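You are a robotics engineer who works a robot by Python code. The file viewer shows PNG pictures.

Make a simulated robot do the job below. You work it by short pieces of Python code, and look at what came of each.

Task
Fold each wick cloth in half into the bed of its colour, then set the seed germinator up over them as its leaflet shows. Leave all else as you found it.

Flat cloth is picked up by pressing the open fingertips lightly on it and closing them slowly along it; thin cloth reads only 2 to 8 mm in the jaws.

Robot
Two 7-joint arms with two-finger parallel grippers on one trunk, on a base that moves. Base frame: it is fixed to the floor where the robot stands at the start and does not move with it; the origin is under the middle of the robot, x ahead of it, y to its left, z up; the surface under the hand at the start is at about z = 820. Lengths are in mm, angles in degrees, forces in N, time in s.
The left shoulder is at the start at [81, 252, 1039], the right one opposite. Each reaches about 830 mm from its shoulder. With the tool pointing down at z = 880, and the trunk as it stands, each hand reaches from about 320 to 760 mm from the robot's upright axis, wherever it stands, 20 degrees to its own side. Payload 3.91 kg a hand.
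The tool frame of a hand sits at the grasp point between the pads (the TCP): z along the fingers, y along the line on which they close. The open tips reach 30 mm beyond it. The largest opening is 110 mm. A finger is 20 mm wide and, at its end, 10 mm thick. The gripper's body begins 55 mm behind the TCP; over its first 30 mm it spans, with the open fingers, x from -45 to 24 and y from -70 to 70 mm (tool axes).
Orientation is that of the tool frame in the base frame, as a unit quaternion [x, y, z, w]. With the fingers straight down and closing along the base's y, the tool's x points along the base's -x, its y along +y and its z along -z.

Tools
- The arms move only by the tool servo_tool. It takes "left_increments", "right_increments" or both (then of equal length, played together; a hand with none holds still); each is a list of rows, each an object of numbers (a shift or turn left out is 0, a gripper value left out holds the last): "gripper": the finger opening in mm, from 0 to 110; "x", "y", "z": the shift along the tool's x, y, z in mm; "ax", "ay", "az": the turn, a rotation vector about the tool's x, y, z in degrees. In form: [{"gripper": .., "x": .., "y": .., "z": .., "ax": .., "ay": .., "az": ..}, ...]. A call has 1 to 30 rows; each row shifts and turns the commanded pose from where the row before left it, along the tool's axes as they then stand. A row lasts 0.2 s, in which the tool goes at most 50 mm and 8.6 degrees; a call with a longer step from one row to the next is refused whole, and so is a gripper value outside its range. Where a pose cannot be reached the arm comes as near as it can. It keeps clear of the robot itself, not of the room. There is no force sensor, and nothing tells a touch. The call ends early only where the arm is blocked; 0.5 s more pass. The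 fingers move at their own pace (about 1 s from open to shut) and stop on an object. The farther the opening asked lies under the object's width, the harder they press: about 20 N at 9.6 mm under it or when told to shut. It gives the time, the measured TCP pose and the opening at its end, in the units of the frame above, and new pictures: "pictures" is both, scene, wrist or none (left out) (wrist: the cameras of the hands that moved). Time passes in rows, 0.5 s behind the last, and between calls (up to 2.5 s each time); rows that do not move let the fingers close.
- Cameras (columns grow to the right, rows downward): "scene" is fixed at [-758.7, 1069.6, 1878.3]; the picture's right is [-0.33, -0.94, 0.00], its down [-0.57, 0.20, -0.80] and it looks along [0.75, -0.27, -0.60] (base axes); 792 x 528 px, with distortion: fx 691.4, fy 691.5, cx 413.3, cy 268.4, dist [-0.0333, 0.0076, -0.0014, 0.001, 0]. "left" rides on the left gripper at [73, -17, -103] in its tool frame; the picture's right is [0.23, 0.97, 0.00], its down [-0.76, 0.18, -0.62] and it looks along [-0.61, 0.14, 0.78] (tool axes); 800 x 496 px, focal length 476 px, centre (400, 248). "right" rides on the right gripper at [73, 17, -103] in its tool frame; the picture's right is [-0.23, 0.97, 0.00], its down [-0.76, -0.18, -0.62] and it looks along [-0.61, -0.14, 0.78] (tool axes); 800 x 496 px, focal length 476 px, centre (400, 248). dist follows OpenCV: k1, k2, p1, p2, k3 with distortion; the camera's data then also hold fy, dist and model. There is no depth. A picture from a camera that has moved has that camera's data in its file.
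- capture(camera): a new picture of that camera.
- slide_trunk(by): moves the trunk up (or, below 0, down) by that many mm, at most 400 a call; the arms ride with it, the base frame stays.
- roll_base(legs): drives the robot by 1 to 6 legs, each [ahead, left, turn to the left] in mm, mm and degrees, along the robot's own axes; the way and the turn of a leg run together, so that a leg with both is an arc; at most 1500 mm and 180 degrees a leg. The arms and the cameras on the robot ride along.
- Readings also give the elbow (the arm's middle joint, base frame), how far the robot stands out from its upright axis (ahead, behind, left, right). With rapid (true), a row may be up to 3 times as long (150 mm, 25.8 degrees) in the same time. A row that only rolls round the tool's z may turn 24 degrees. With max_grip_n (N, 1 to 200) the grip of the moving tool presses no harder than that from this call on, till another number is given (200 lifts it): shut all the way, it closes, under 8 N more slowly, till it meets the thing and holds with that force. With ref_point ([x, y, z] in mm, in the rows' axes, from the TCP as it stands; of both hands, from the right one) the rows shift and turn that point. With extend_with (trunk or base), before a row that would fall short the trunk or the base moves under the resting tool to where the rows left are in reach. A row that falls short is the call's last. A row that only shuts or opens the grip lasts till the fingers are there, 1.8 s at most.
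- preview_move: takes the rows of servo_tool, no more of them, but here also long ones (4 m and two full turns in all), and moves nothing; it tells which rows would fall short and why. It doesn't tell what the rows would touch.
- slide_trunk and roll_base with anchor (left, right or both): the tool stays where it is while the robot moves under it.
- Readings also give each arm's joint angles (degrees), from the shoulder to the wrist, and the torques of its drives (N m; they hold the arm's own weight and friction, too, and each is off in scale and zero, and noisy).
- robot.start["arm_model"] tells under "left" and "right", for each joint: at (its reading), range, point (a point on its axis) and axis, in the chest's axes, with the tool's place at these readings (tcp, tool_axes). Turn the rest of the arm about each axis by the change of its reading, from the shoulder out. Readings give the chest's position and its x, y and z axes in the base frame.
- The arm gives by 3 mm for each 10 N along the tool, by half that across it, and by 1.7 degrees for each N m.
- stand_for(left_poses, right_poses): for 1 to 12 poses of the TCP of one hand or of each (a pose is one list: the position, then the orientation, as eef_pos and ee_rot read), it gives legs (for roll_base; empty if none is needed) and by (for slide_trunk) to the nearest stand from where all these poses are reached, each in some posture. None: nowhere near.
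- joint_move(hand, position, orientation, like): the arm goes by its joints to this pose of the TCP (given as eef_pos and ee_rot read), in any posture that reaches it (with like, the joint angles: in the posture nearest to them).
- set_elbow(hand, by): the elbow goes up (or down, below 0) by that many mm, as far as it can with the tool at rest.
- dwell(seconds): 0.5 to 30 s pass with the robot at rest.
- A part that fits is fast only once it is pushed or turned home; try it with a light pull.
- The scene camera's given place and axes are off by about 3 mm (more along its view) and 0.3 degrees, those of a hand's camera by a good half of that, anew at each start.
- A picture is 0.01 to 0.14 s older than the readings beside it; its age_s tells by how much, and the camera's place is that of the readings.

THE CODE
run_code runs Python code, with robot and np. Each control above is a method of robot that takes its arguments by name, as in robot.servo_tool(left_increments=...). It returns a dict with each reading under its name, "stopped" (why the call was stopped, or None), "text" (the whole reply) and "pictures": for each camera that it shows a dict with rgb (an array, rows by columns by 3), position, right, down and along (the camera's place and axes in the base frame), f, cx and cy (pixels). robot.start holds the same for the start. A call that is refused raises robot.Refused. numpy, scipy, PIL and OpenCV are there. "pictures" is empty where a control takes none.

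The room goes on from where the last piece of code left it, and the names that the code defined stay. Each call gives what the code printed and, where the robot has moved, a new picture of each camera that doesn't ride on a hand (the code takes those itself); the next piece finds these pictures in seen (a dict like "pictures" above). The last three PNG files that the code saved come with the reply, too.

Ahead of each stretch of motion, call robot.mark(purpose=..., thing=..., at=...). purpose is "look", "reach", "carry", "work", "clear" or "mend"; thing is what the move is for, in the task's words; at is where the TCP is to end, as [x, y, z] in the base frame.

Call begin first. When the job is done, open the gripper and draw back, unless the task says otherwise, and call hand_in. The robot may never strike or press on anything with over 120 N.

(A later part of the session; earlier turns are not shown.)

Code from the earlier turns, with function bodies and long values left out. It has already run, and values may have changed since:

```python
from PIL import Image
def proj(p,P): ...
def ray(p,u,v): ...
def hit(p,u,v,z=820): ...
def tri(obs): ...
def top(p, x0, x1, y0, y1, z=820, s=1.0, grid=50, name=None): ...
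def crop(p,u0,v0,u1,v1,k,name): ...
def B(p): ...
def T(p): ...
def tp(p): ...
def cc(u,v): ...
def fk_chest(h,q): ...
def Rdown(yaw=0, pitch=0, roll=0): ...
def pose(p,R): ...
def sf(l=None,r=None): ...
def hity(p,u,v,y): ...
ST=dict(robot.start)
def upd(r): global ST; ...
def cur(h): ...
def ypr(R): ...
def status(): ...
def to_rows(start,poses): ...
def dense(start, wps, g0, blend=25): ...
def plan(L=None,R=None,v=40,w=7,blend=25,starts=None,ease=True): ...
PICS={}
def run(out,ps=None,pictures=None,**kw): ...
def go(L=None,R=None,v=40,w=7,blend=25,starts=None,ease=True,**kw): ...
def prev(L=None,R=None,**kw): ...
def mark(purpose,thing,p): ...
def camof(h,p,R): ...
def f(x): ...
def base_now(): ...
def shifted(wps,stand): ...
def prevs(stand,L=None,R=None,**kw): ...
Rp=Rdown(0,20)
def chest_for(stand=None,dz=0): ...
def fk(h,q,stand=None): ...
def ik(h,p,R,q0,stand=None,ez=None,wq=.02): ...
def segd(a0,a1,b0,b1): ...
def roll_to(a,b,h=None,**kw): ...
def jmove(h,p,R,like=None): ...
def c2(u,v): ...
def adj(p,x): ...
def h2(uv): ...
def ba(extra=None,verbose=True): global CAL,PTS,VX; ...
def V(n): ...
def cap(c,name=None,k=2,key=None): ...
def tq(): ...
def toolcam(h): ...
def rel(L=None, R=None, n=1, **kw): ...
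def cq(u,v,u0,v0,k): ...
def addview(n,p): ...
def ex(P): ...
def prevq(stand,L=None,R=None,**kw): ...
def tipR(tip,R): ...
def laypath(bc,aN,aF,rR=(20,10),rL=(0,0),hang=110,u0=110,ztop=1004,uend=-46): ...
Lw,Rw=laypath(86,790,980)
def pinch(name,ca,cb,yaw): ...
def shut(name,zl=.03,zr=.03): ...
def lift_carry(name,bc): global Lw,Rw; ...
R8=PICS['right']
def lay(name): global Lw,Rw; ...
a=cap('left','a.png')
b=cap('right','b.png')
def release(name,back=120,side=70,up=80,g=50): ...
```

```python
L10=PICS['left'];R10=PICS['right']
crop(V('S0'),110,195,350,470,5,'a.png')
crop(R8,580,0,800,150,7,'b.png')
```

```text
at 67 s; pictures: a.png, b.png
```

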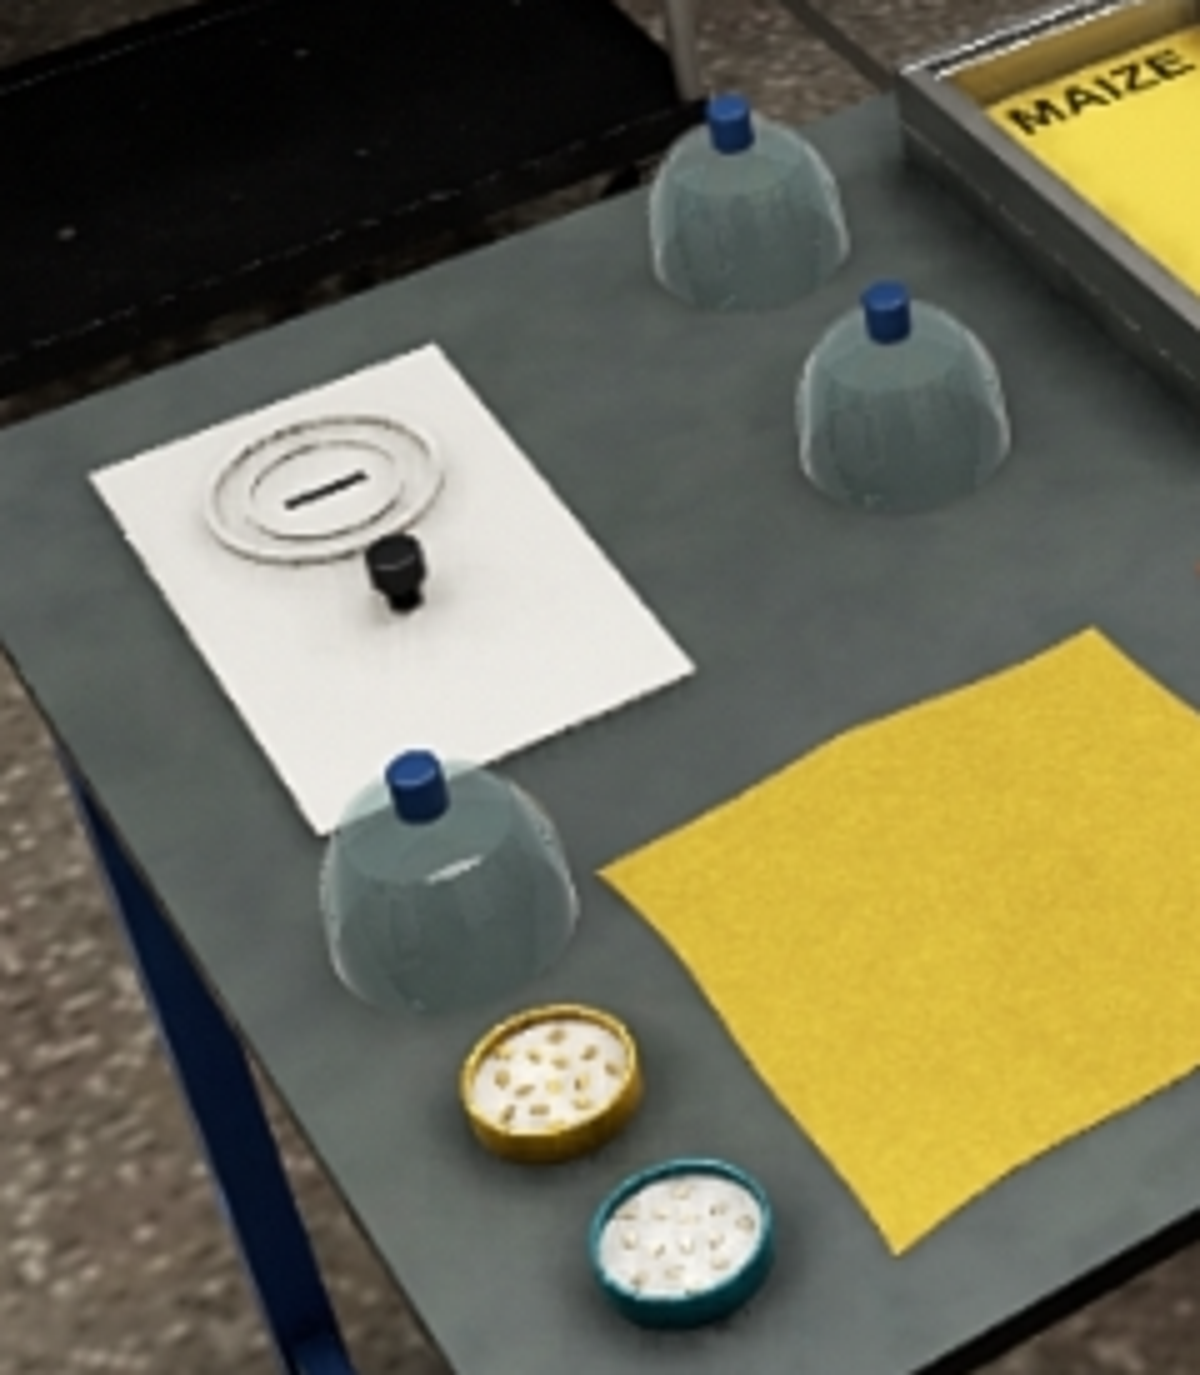

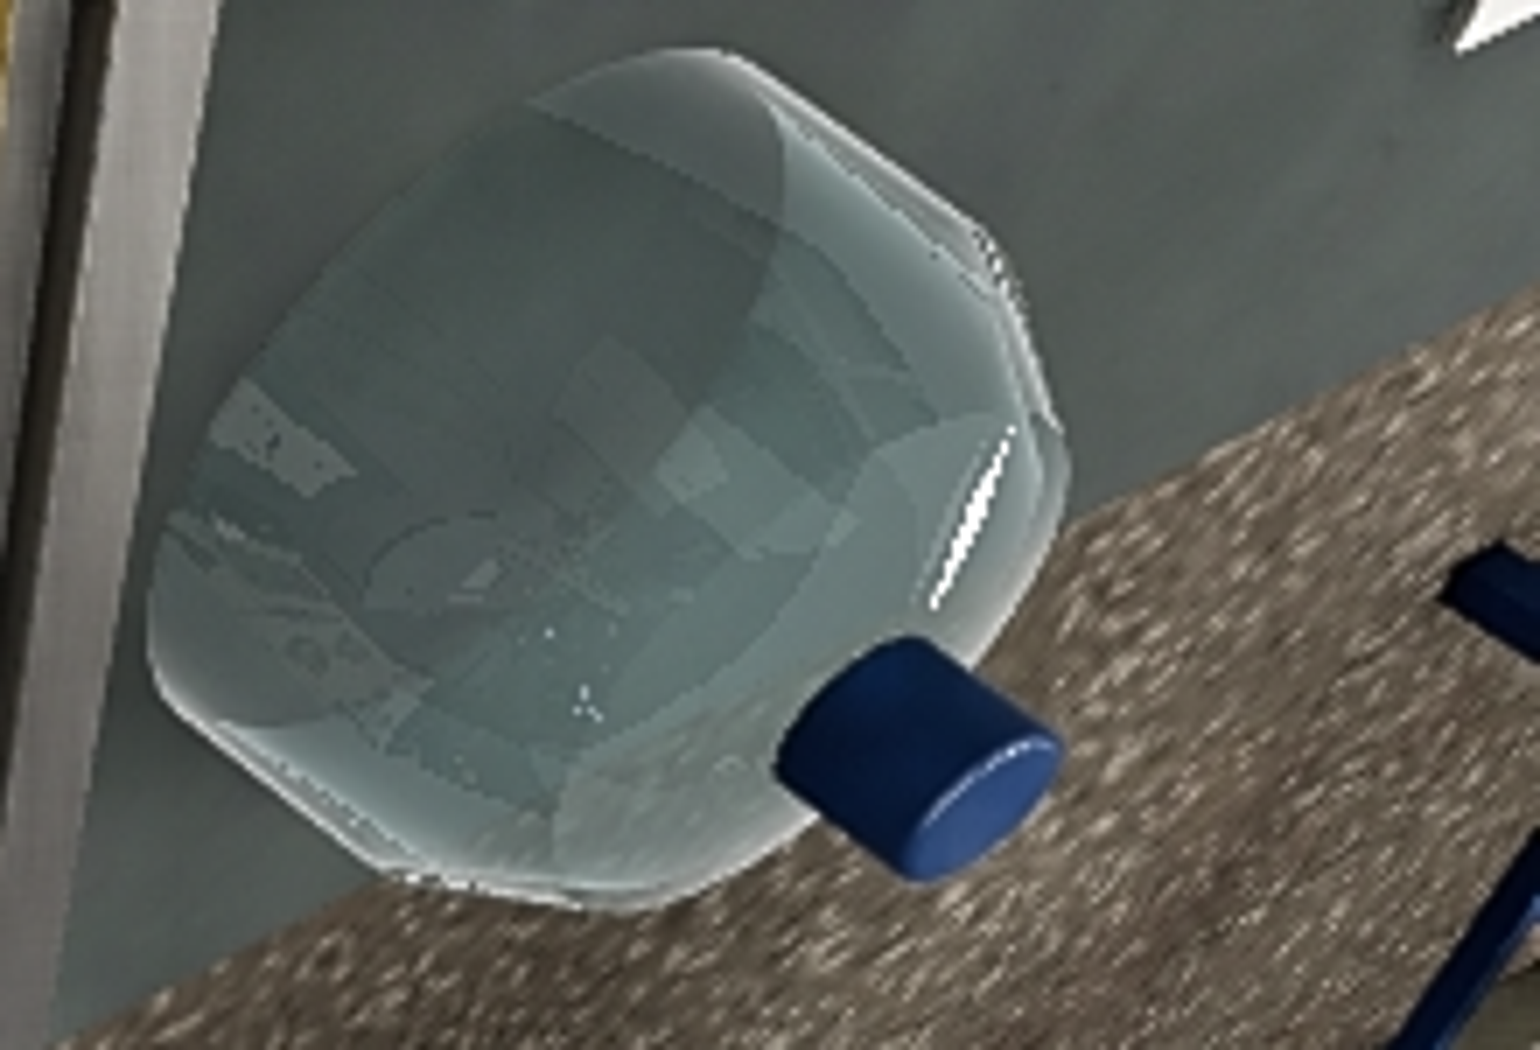

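```python
S=V('S0');sq=lambda u,v:cq(u,v,110,195,5)
X,e=tri([(S,*sq(729,106)),(R8,*cq(984,808,580,0,7))]);print('dome1 top',X,e);zk=X[2]
DOME={1:X}
for i,uv in((2,(885,296)),(3,(414,768))): DOME[i]=hit(S,*sq(*uv),zk);print(i,DOME[i])
print('knob base',hit(R8,*cq(850,705,580,0,7),zk-22))
print('plate1',[hit(S,*sq(*uv),824.5) for uv in[(89,474),(434,342),(695,669),(318,836)]])
for zt in(1030,1040,1050):
    Lw,Rw=laypath(467.5,790,980,rL=(0,5),ztop=zt);print(zt,prevq((245,467.5+77,-17.9),L=Lw,R=Rw,v=22))
```

```text
dome1 top [1024.4  677.4  912.5] [0.5146803289325309, 0.5146803289325135]
2 [831.3 694.1 912.5]
3 [ 664.7 1000.3  912.5]
knob base [1025.5  678.4  890.5]
plate1 [array([1048.2, 1022.1,  824.5]), array([1046.7,  845.1,  824.5]), array([744.8, 850.3, 824.5]), array([ 746.6, 1027.3,  824.5])]
1030 20 rows: every row is in reach
1040 21 rows: every row is in reach
1050 21 rows: every row is in reach
at 67 s; pictures: scene
```

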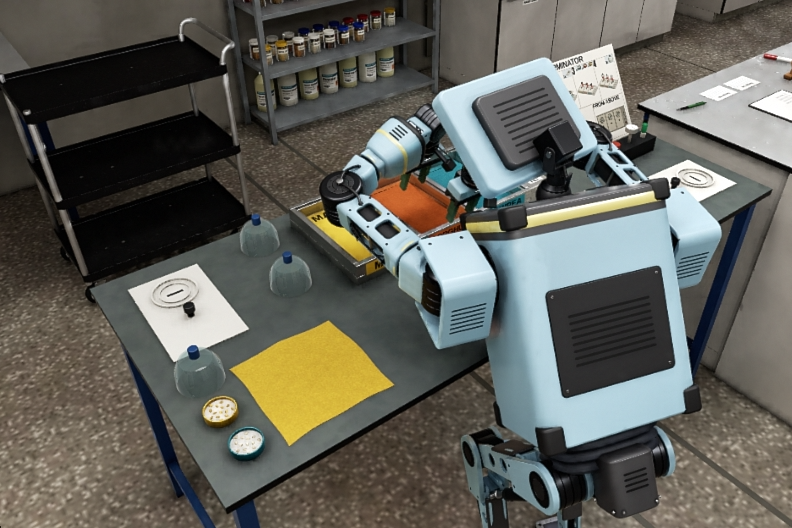

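```python
mark('reach','yellow wick cloth',(438.5,812.5,853))
roll_to(20,866)
status()
L11=cap('left');R11=cap('right');SC4=cap('scene')
Image.fromarray(np.vstack([L11['rgb'],R11['rgb']])).save('c.png')
pinch('yellow wick cloth',533.5,812.5,0)
cap('left','a.png');cap('right','b.png');
```

```text
left [636.1 810.7 968.7] ypr [ 0.2 20.4  0. ] open 50.6 q [129.8  26.3 -79.7  90.4  75.2 -99.7  79.3] elb [ 506.3 1104.9 1076.6]
right [445.6 809.5 967.9] ypr [-0.2 20.1 -0.2] open 50.3 q [131.7   3.7 -77.8 106.5  81.1 -98.1  83.4] elb [ 334.5  510.5 1089.5]
base [ 18.1 873. ] rel head -18.0 chest [  79.5  850.3 1048.2] trunk [-298.0, 216.0] t 71.0 stopped None
left [627.8 811.6 853.8] ypr [-0.2 20.1  0.1] open 49.9 q [119.4  28.2 -85.2  95.5  66.5 -91.3  84. ] elb [ 509.4 1113.1 1015.9]
right [438.4 811.6 853.4] ypr [-0.1 19.8  0. ] open 50.3 q [121.5   4.4 -89.1 111.2  68.3 -91.   88.4] elb [ 339.2  507.8 1024.5]
base [ 18.3 872.7] rel head -18.0 chest [  81.   850.9 1047.6] trunk [-298.0, 216.0] t 74.6 stopped None
left tq [22.1, -0.42, 9.78, 0.29, 0.1, 0.32, -0.05]
right tq [12.96, -0.8, 6.25, 0.78, 0.35, 0.72, 0.28]
at 75 s; pictures: scene, c.png, a.png, b.png
```

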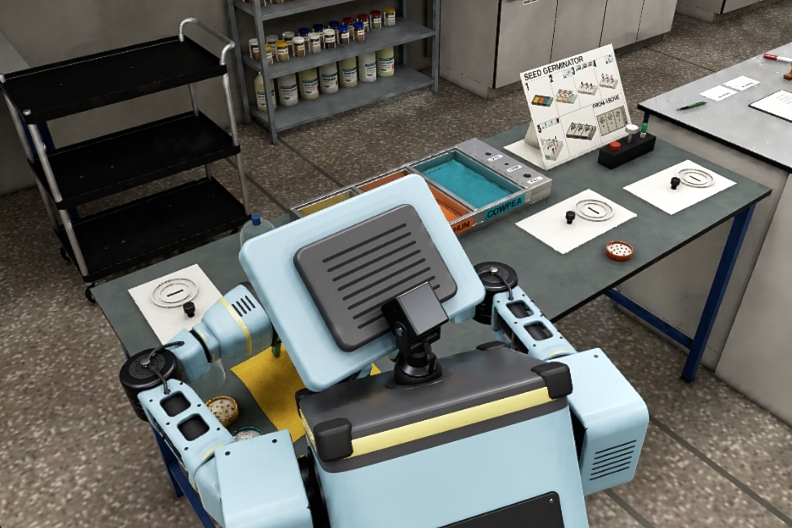

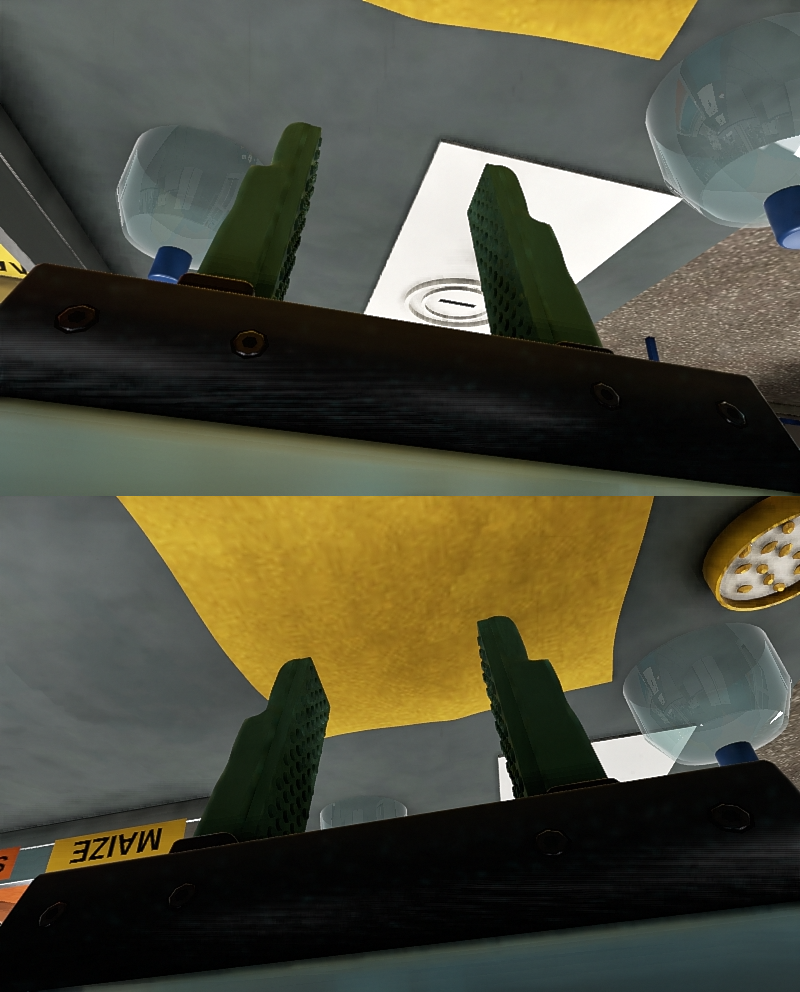

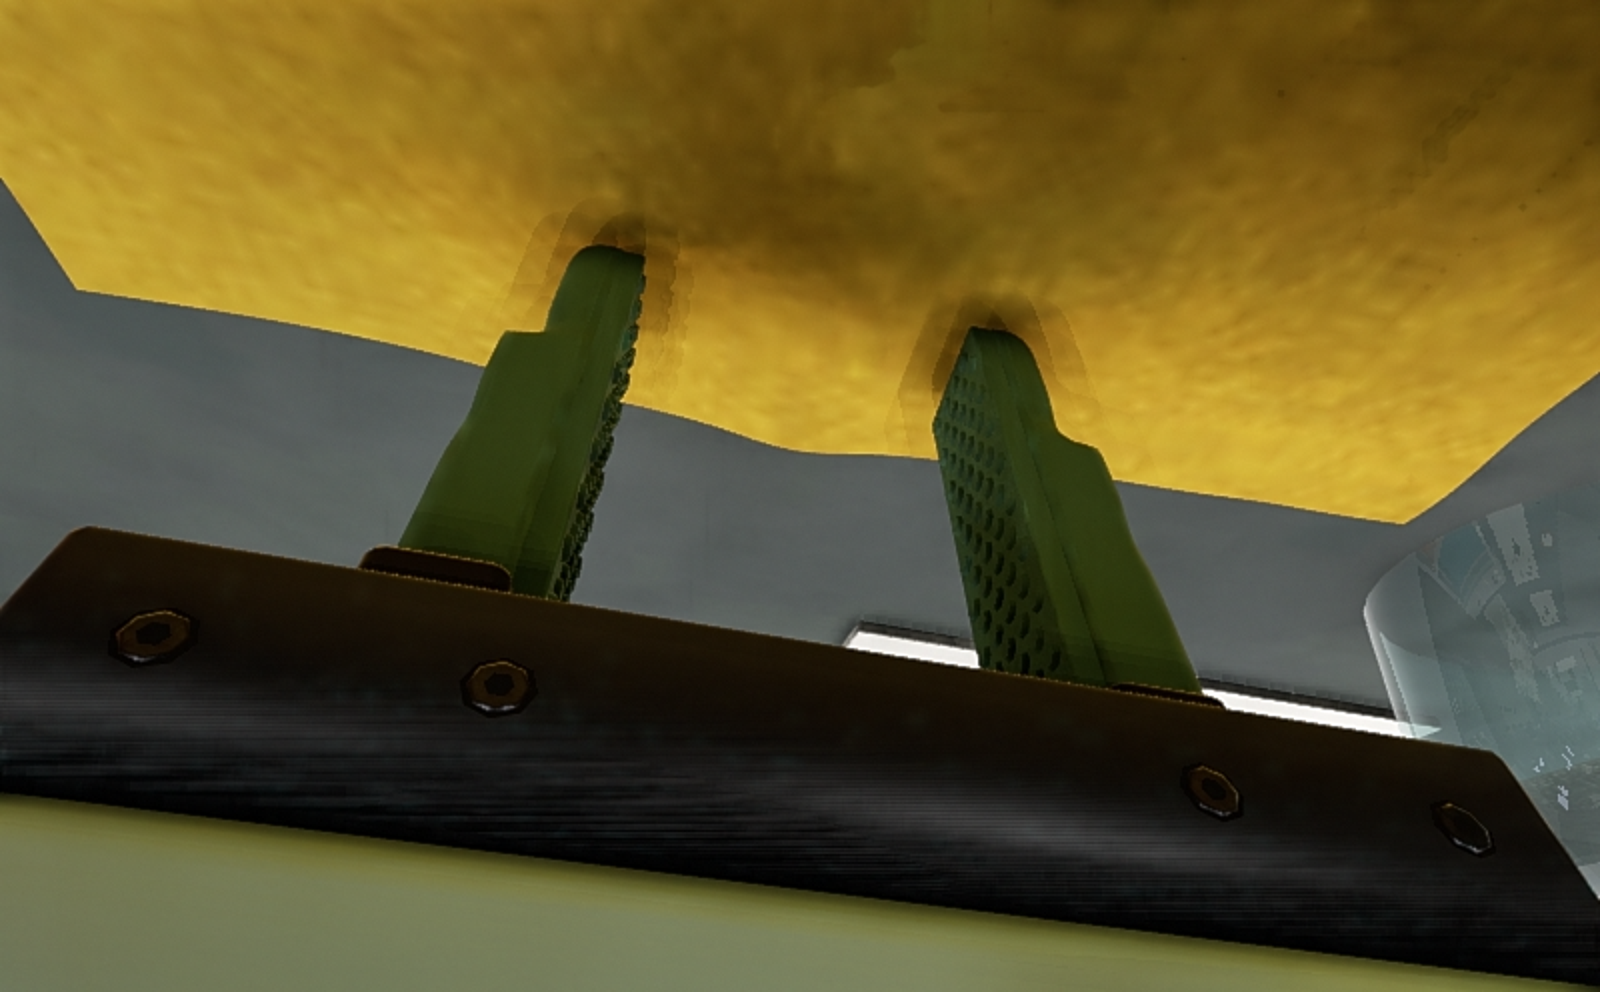

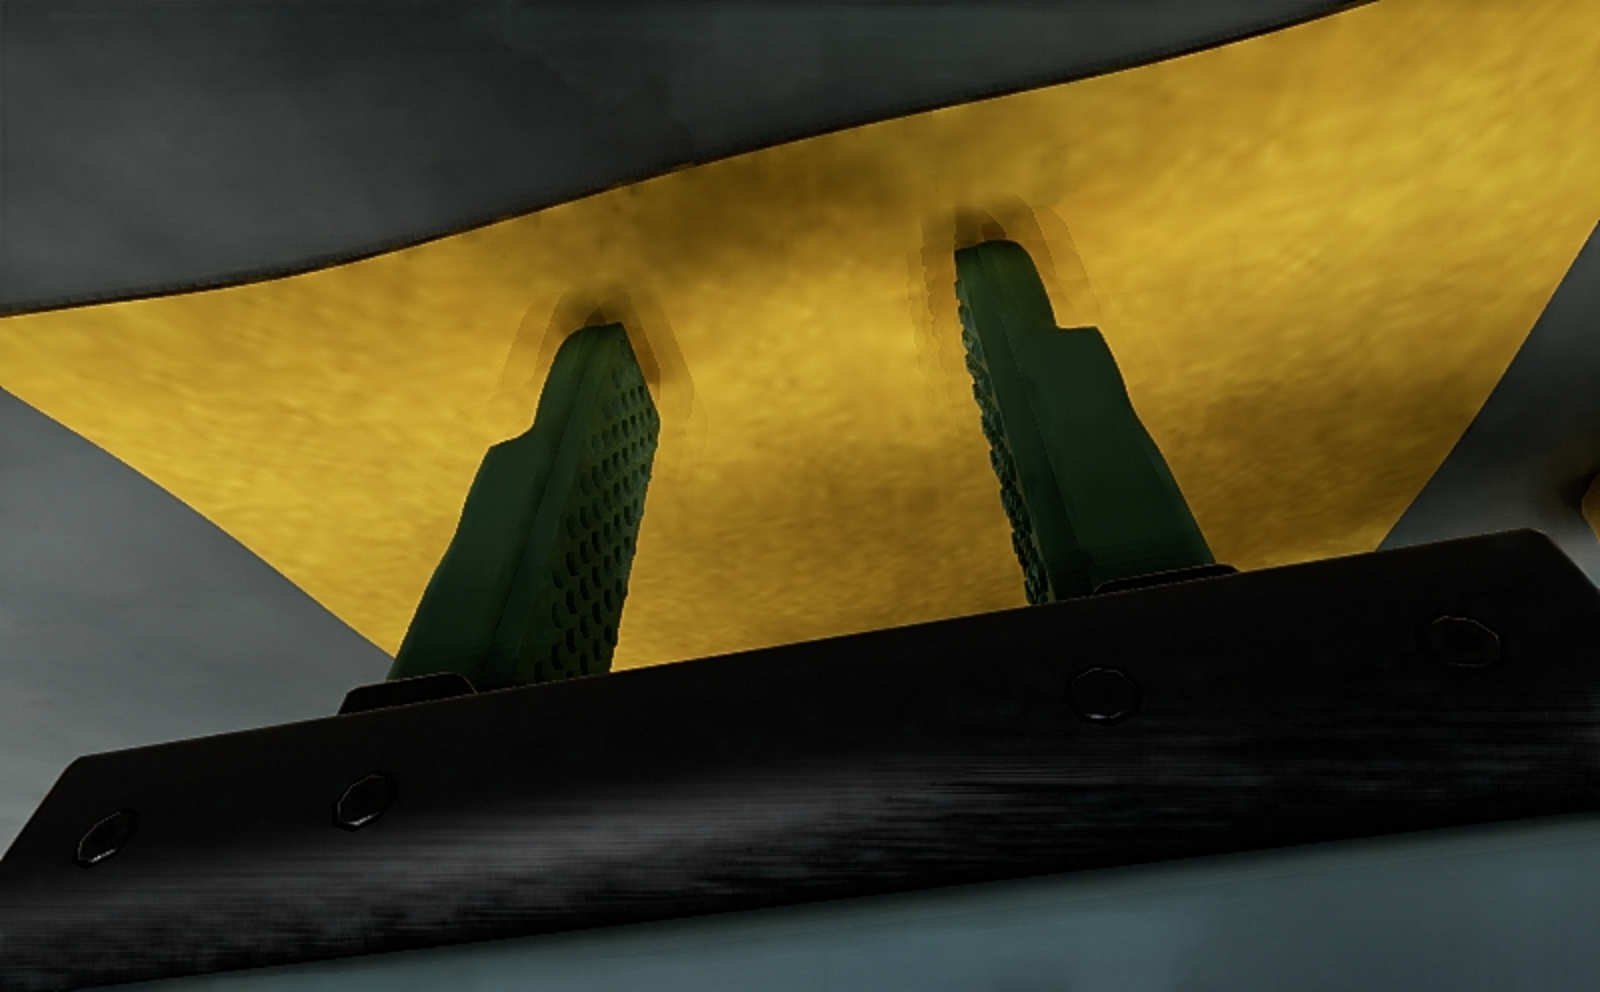

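```python
def lift_carry(name,bc,ztop=1004):
    global Lw,Rw
    Lw,Rw=laypath(bc,790,980,rL=(0,5),ztop=ztop);st=(245,bc+77,-17.9)
    l0=shifted(Lw[:1],st)[0];r0=shifted(Rw[:1],st)[0]
    (pl,Rl),(pr,Rr)=cur('left'),cur('right');cb=(pl[1]+pr[1])/2
    L=[(pl+[0,0,130],Rl),((pl[0]+40,cb+22,ztop+22),Rp),l0];R=[(pr+[0,0,130],Rr),((pr[0]+40,cb+19,ztop+22),Rdown(0,20,7)),r0]
    t=prevq((*base_now()[0],base_now()[1]),L=L,R=R,v=22,w=5);print(t)
    assert 'every row' in t
    mark('carry',name,Rw[-1][0])
    go(L=L,R=R,v=22,w=5)
    assert min(ST['left_opening'],ST['right_opening'])>1.2 and not ST['stopped']
    roll_to(*st[:2]);status()
shut('yellow wick cloth')
a=cap('left');b=cap('right')
Image.fromarray(np.vstack([a['rgb'],b['rgb']])).save('c.png')
assert 1.5<ST['left_opening']<8 and 1.5<ST['right_opening']<8
lift_carry('yellow wick cloth',467.5,1040)
cap('left','a.png');cap('right','b.png');
```

```text
left [628.  810.8 852.9] ypr [-0.6 19.8  0.1] open 2.3 q [119.3  28.1 -84.9  95.3  66.6 -91.5  83.6] elb [ 507.  1112.9 1018.4]
right [439.6 814.2 853.7] ypr [-0.1 19.6  0.3] open 2.4 q [121.3   4.3 -88.9 111.   68.4 -90.9  88.2] elb [ 335.2  507.9 1021.6]
base [ 18.3 872.7] rel head -18.0 chest [  80.7  850.9 1047.6] trunk [-298.0, 216.0] t 79.3 stopped None
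17 rows: every row is in reach
left [ 975.1  578.  1069.7] ypr [ 0.4 20.4  0.1] open 2.3 q [ 139.1   27.3  -77.6   61.1   76.2 -101.    49.5] elb [ 719.8  787.2 1126.3]
right [ 785.7  568.2 1066.4] ypr [ 0.1 20.1 19.7] open 2.4 q [135.1 -11.2 -66.9  67.5  83.3 -87.   65. ] elb [ 565.3  269.4 1111.8]
base [241.1 548. ] rel head -18.1 chest [ 304.9  525.7 1048. ] trunk [-297.0, 217.0] t 86.2 stopped None
at 87 s; pictures: scene, c.png, a.png, b.png
```

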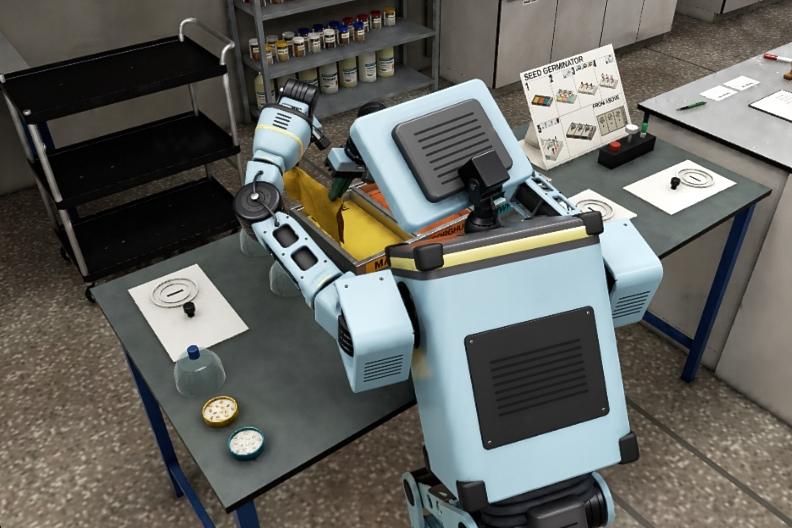

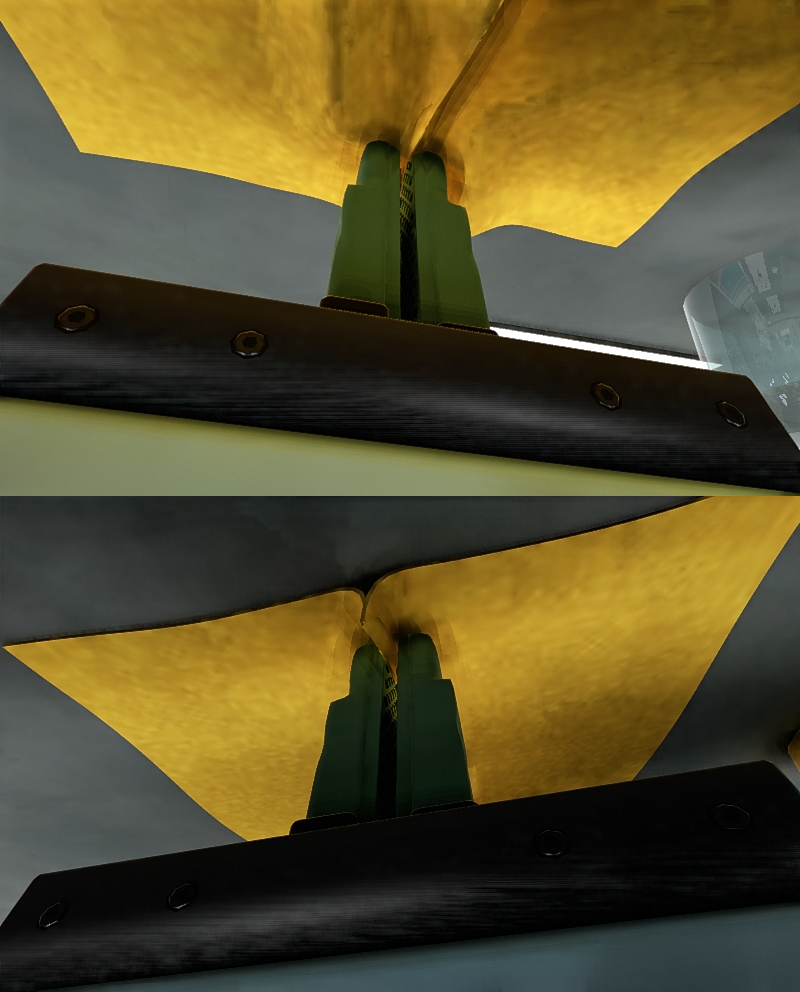

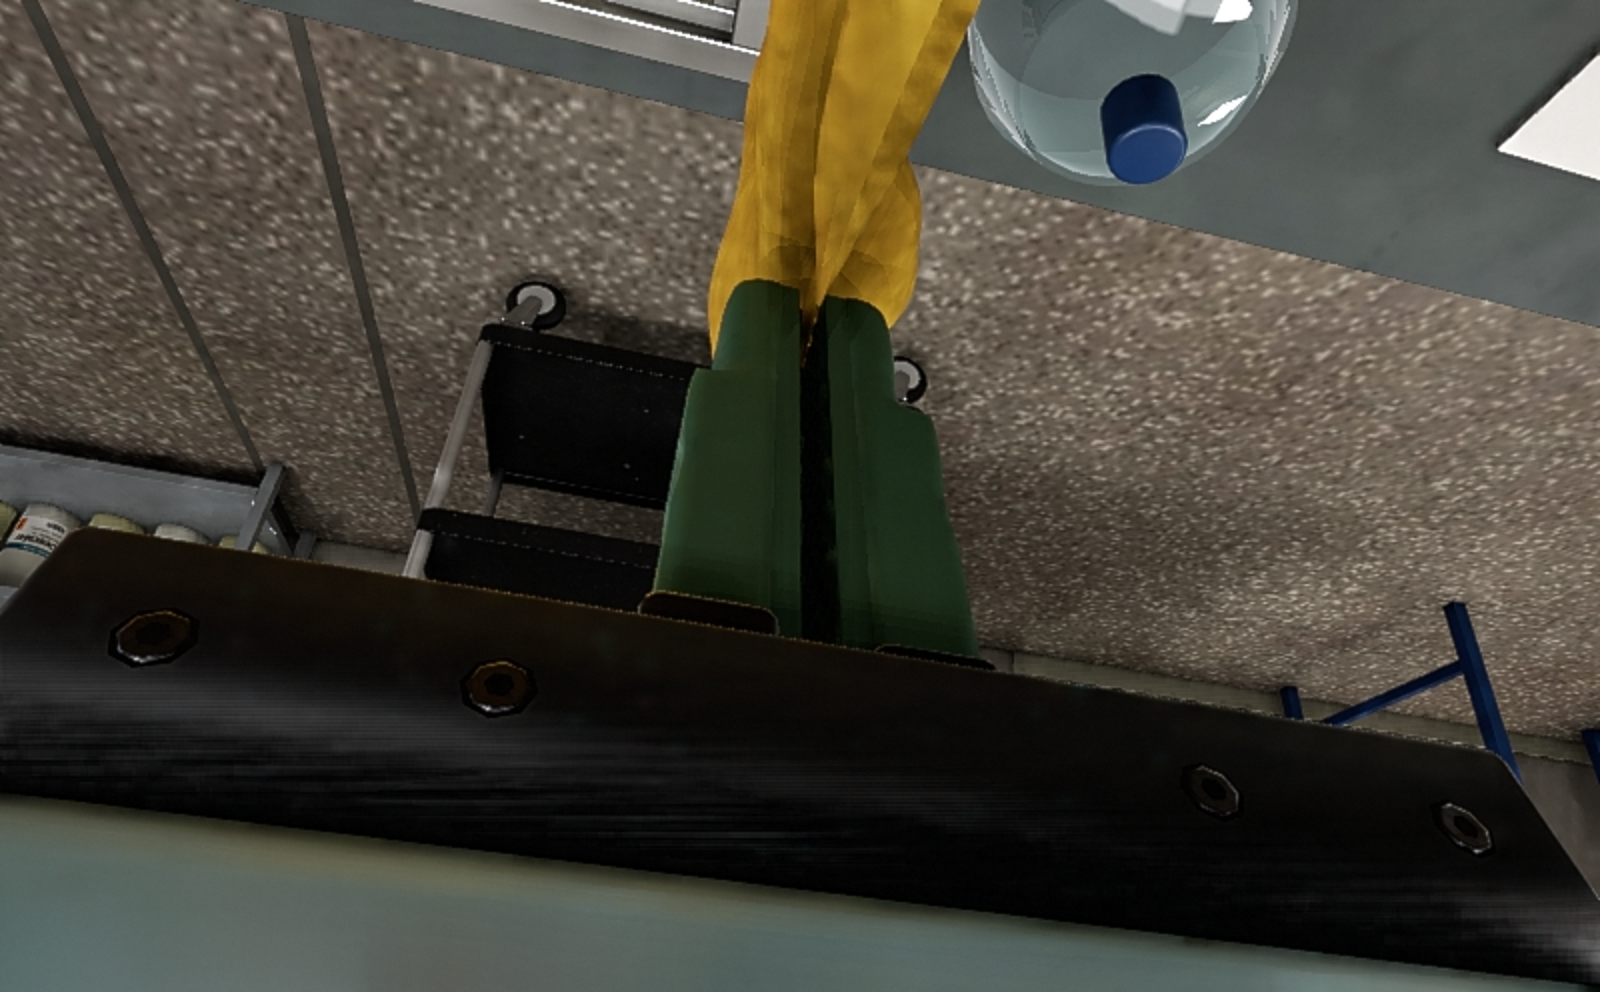

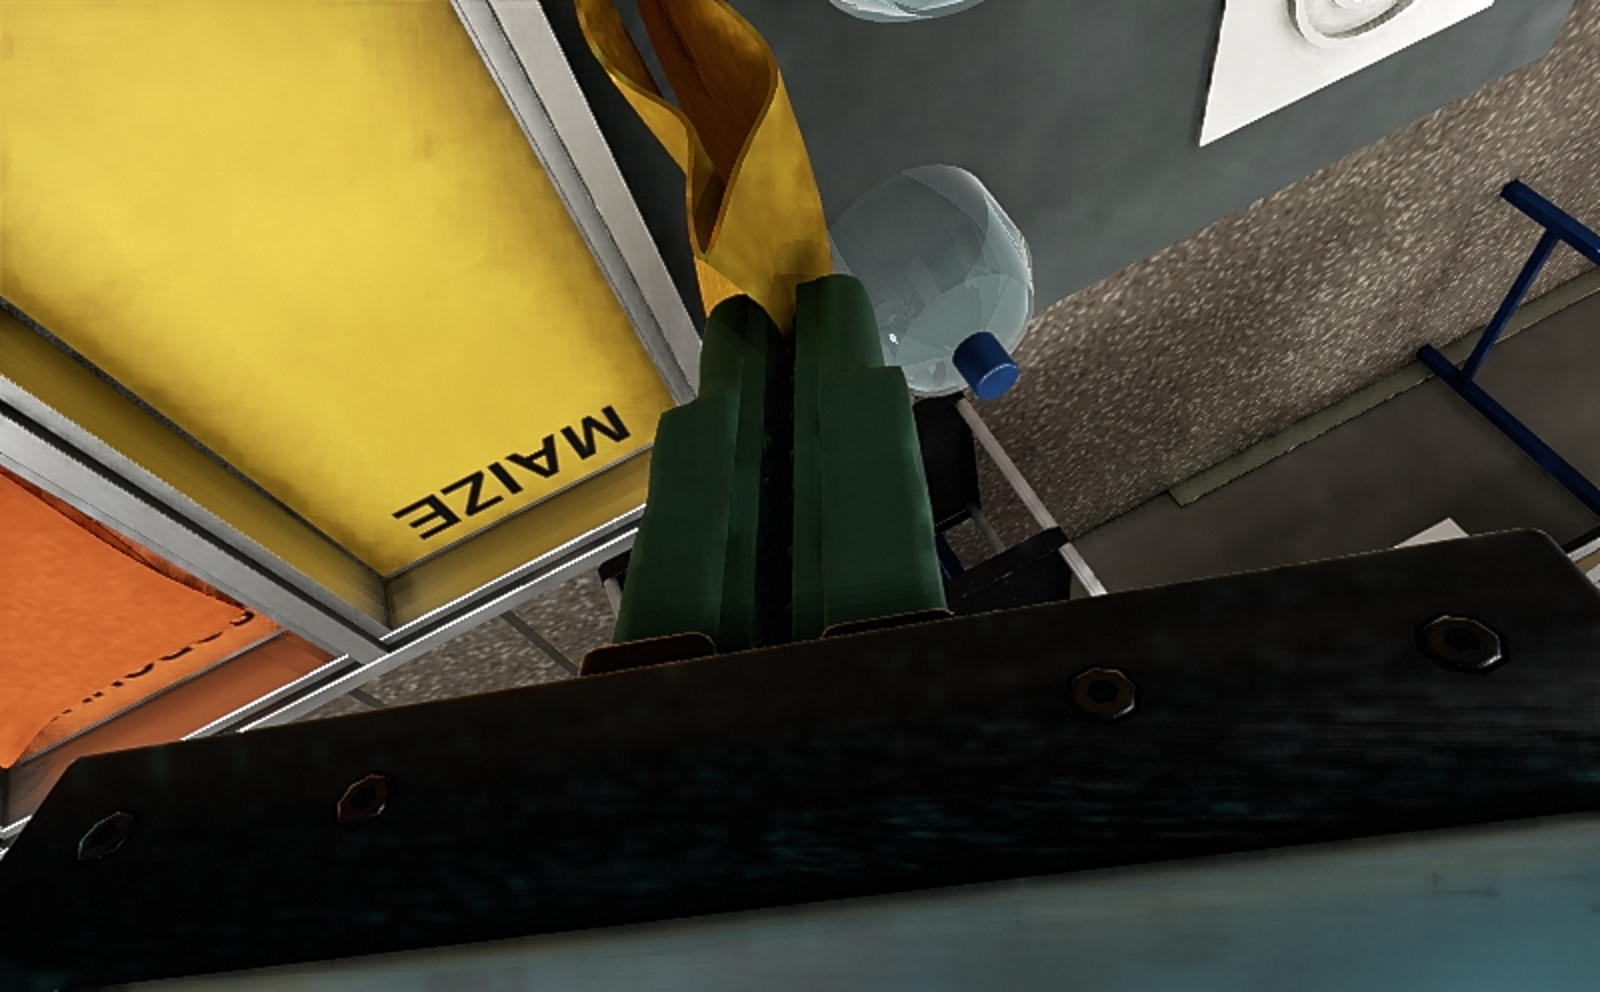

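```python
L12=PICS['left'];R12=PICS['right']
print(hit(a,79,152,823.3),hit(a,618,246,823.3),hit(b,3,646-496,823.3))
s=cap('scene');crop(s,240,120,420,280,8,'a.png')
Image.fromarray(a['rgb']).resize((1600,992),Image.BICUBIC).save('b.png')
```

```text
[659.5 706.1 823.3] [654.7 900.2 823.3] [409.6 706.9 823.3]
at 88 s; pictures: a.png, b.png
```

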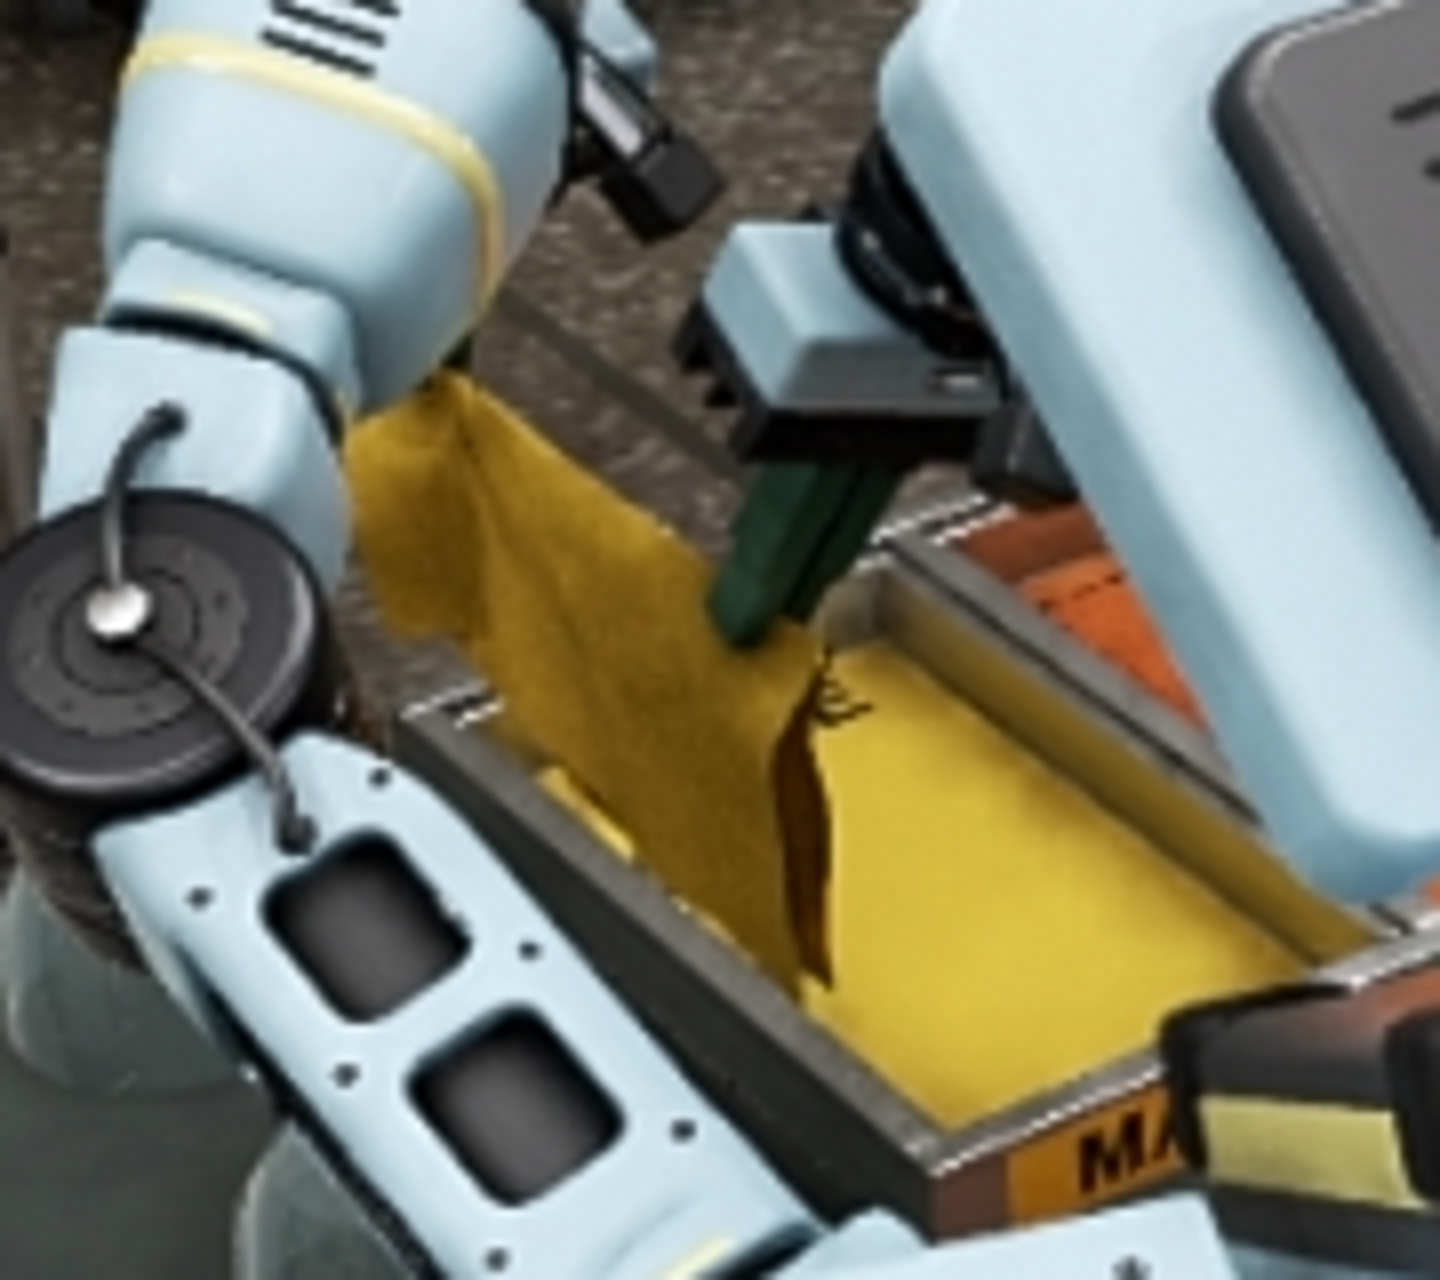

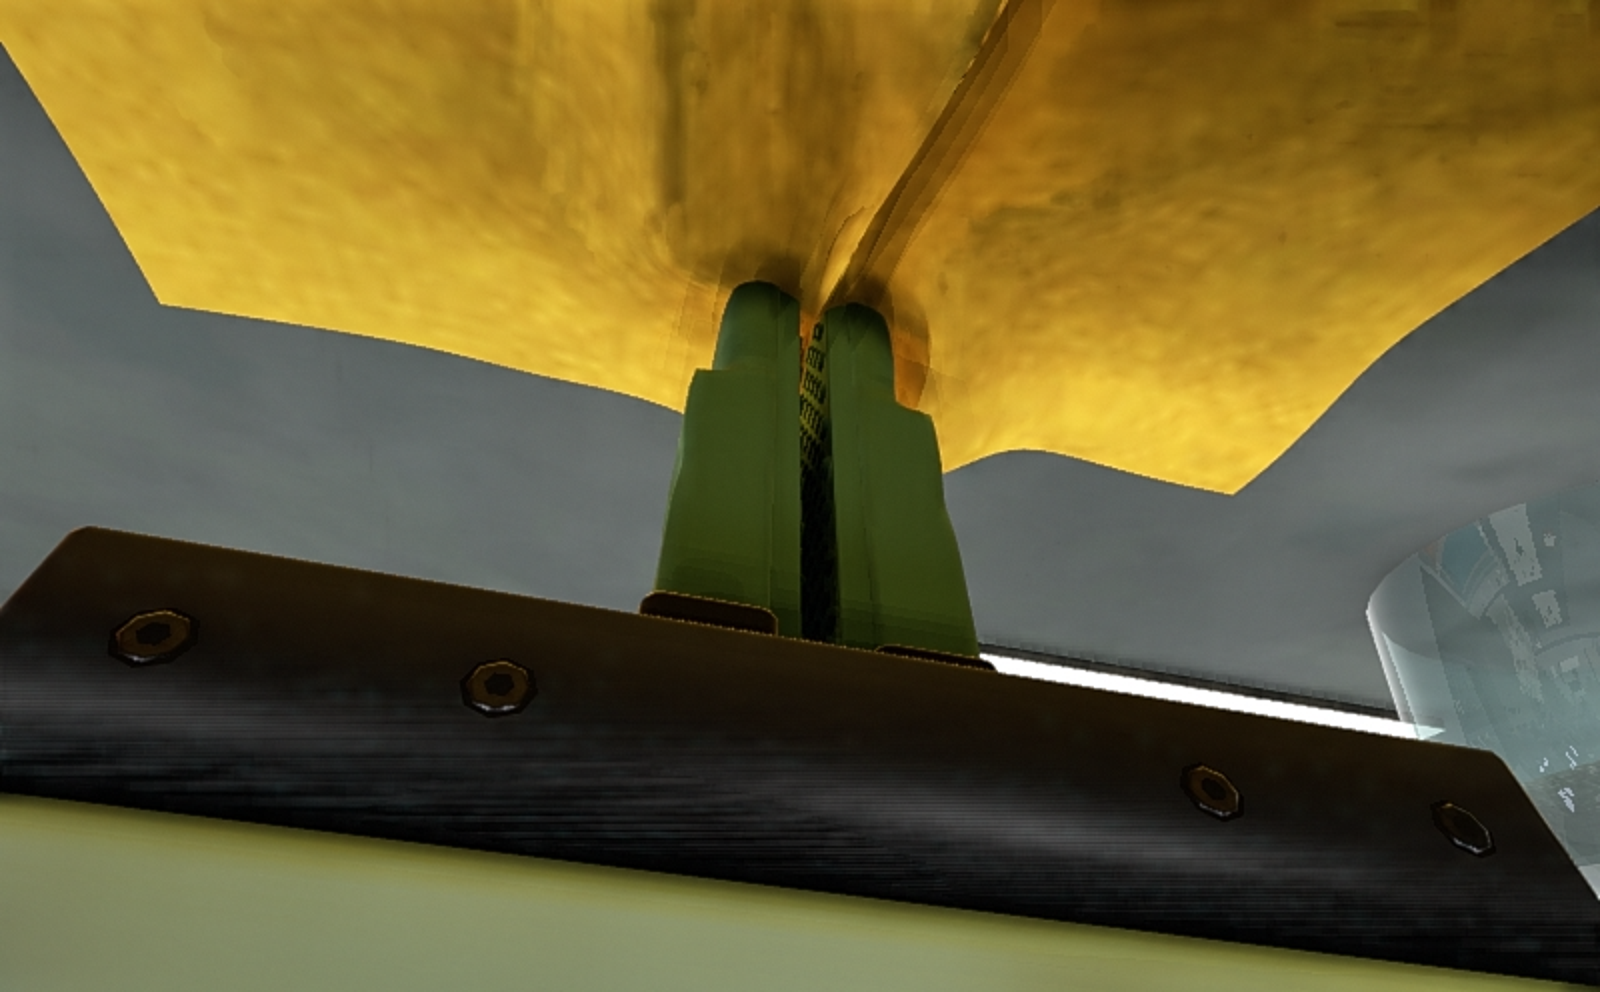

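```python
for nm,uv in dict(farcorner=(398,635),e1=(462,640),e2=(550,770),e3=(680,900),near1=(800,1002),near2=(832,988),topnear=(828,635),topmid=(600,480),topfar=(455,378),bulge=(345,440)).items():
    print(nm,[hity(s,*cq(*uv,240,120,8),bb) for bb in (570,580,595)])
crop(L12,330,0,520,190,7,'a.png')
crop(R12,270,0,460,190,7,'b.png')
```

```text
farcorner [array([1040.3,  570. ,  913.9]), array([1019.3,  580. ,  928. ]), array([987.7, 595. , 949.3])]
e1 [array([993.8, 570. , 935. ]), array([973.4, 580. , 948.9]), array([942.8, 595. , 969.6])]
e2 [array([942.3, 570. , 912.1]), array([922.6, 580. , 926.3]), array([893.2, 595. , 947.5])]
e3 [array([864.4, 570. , 904.6]), array([846., 580., 919.]), array([818.2, 595. , 940.4])]
near1 [array([795.2, 570. , 905.3]), array([777.7, 580. , 919.6]), array([751.6, 595. , 941.1])]
near2 [array([775.5, 570. , 921.7]), array([758.4, 580. , 935.7]), array([732.6, 595. , 956.8])]
topnear [array([ 763.1,  570. , 1050.9]), array([ 746.1,  580. , 1063. ]), array([ 720.6,  595. , 1081.2])]
topmid [array([ 889.5,  570. , 1042.4]), array([ 870.7,  580. , 1054.7]), array([ 842.4,  595. , 1073.1])]
topfar [array([ 977.3,  570. , 1037.8]), array([ 957.1,  580. , 1050.1]), array([ 926.9,  595. , 1068.7])]
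bulge [array([1061.4,  570. ,  977.6]), array([1040. ,  580. ,  990.8]), array([1008. ,  595. , 1010.7])]
at 88 s; pictures: a.png, b.png
```

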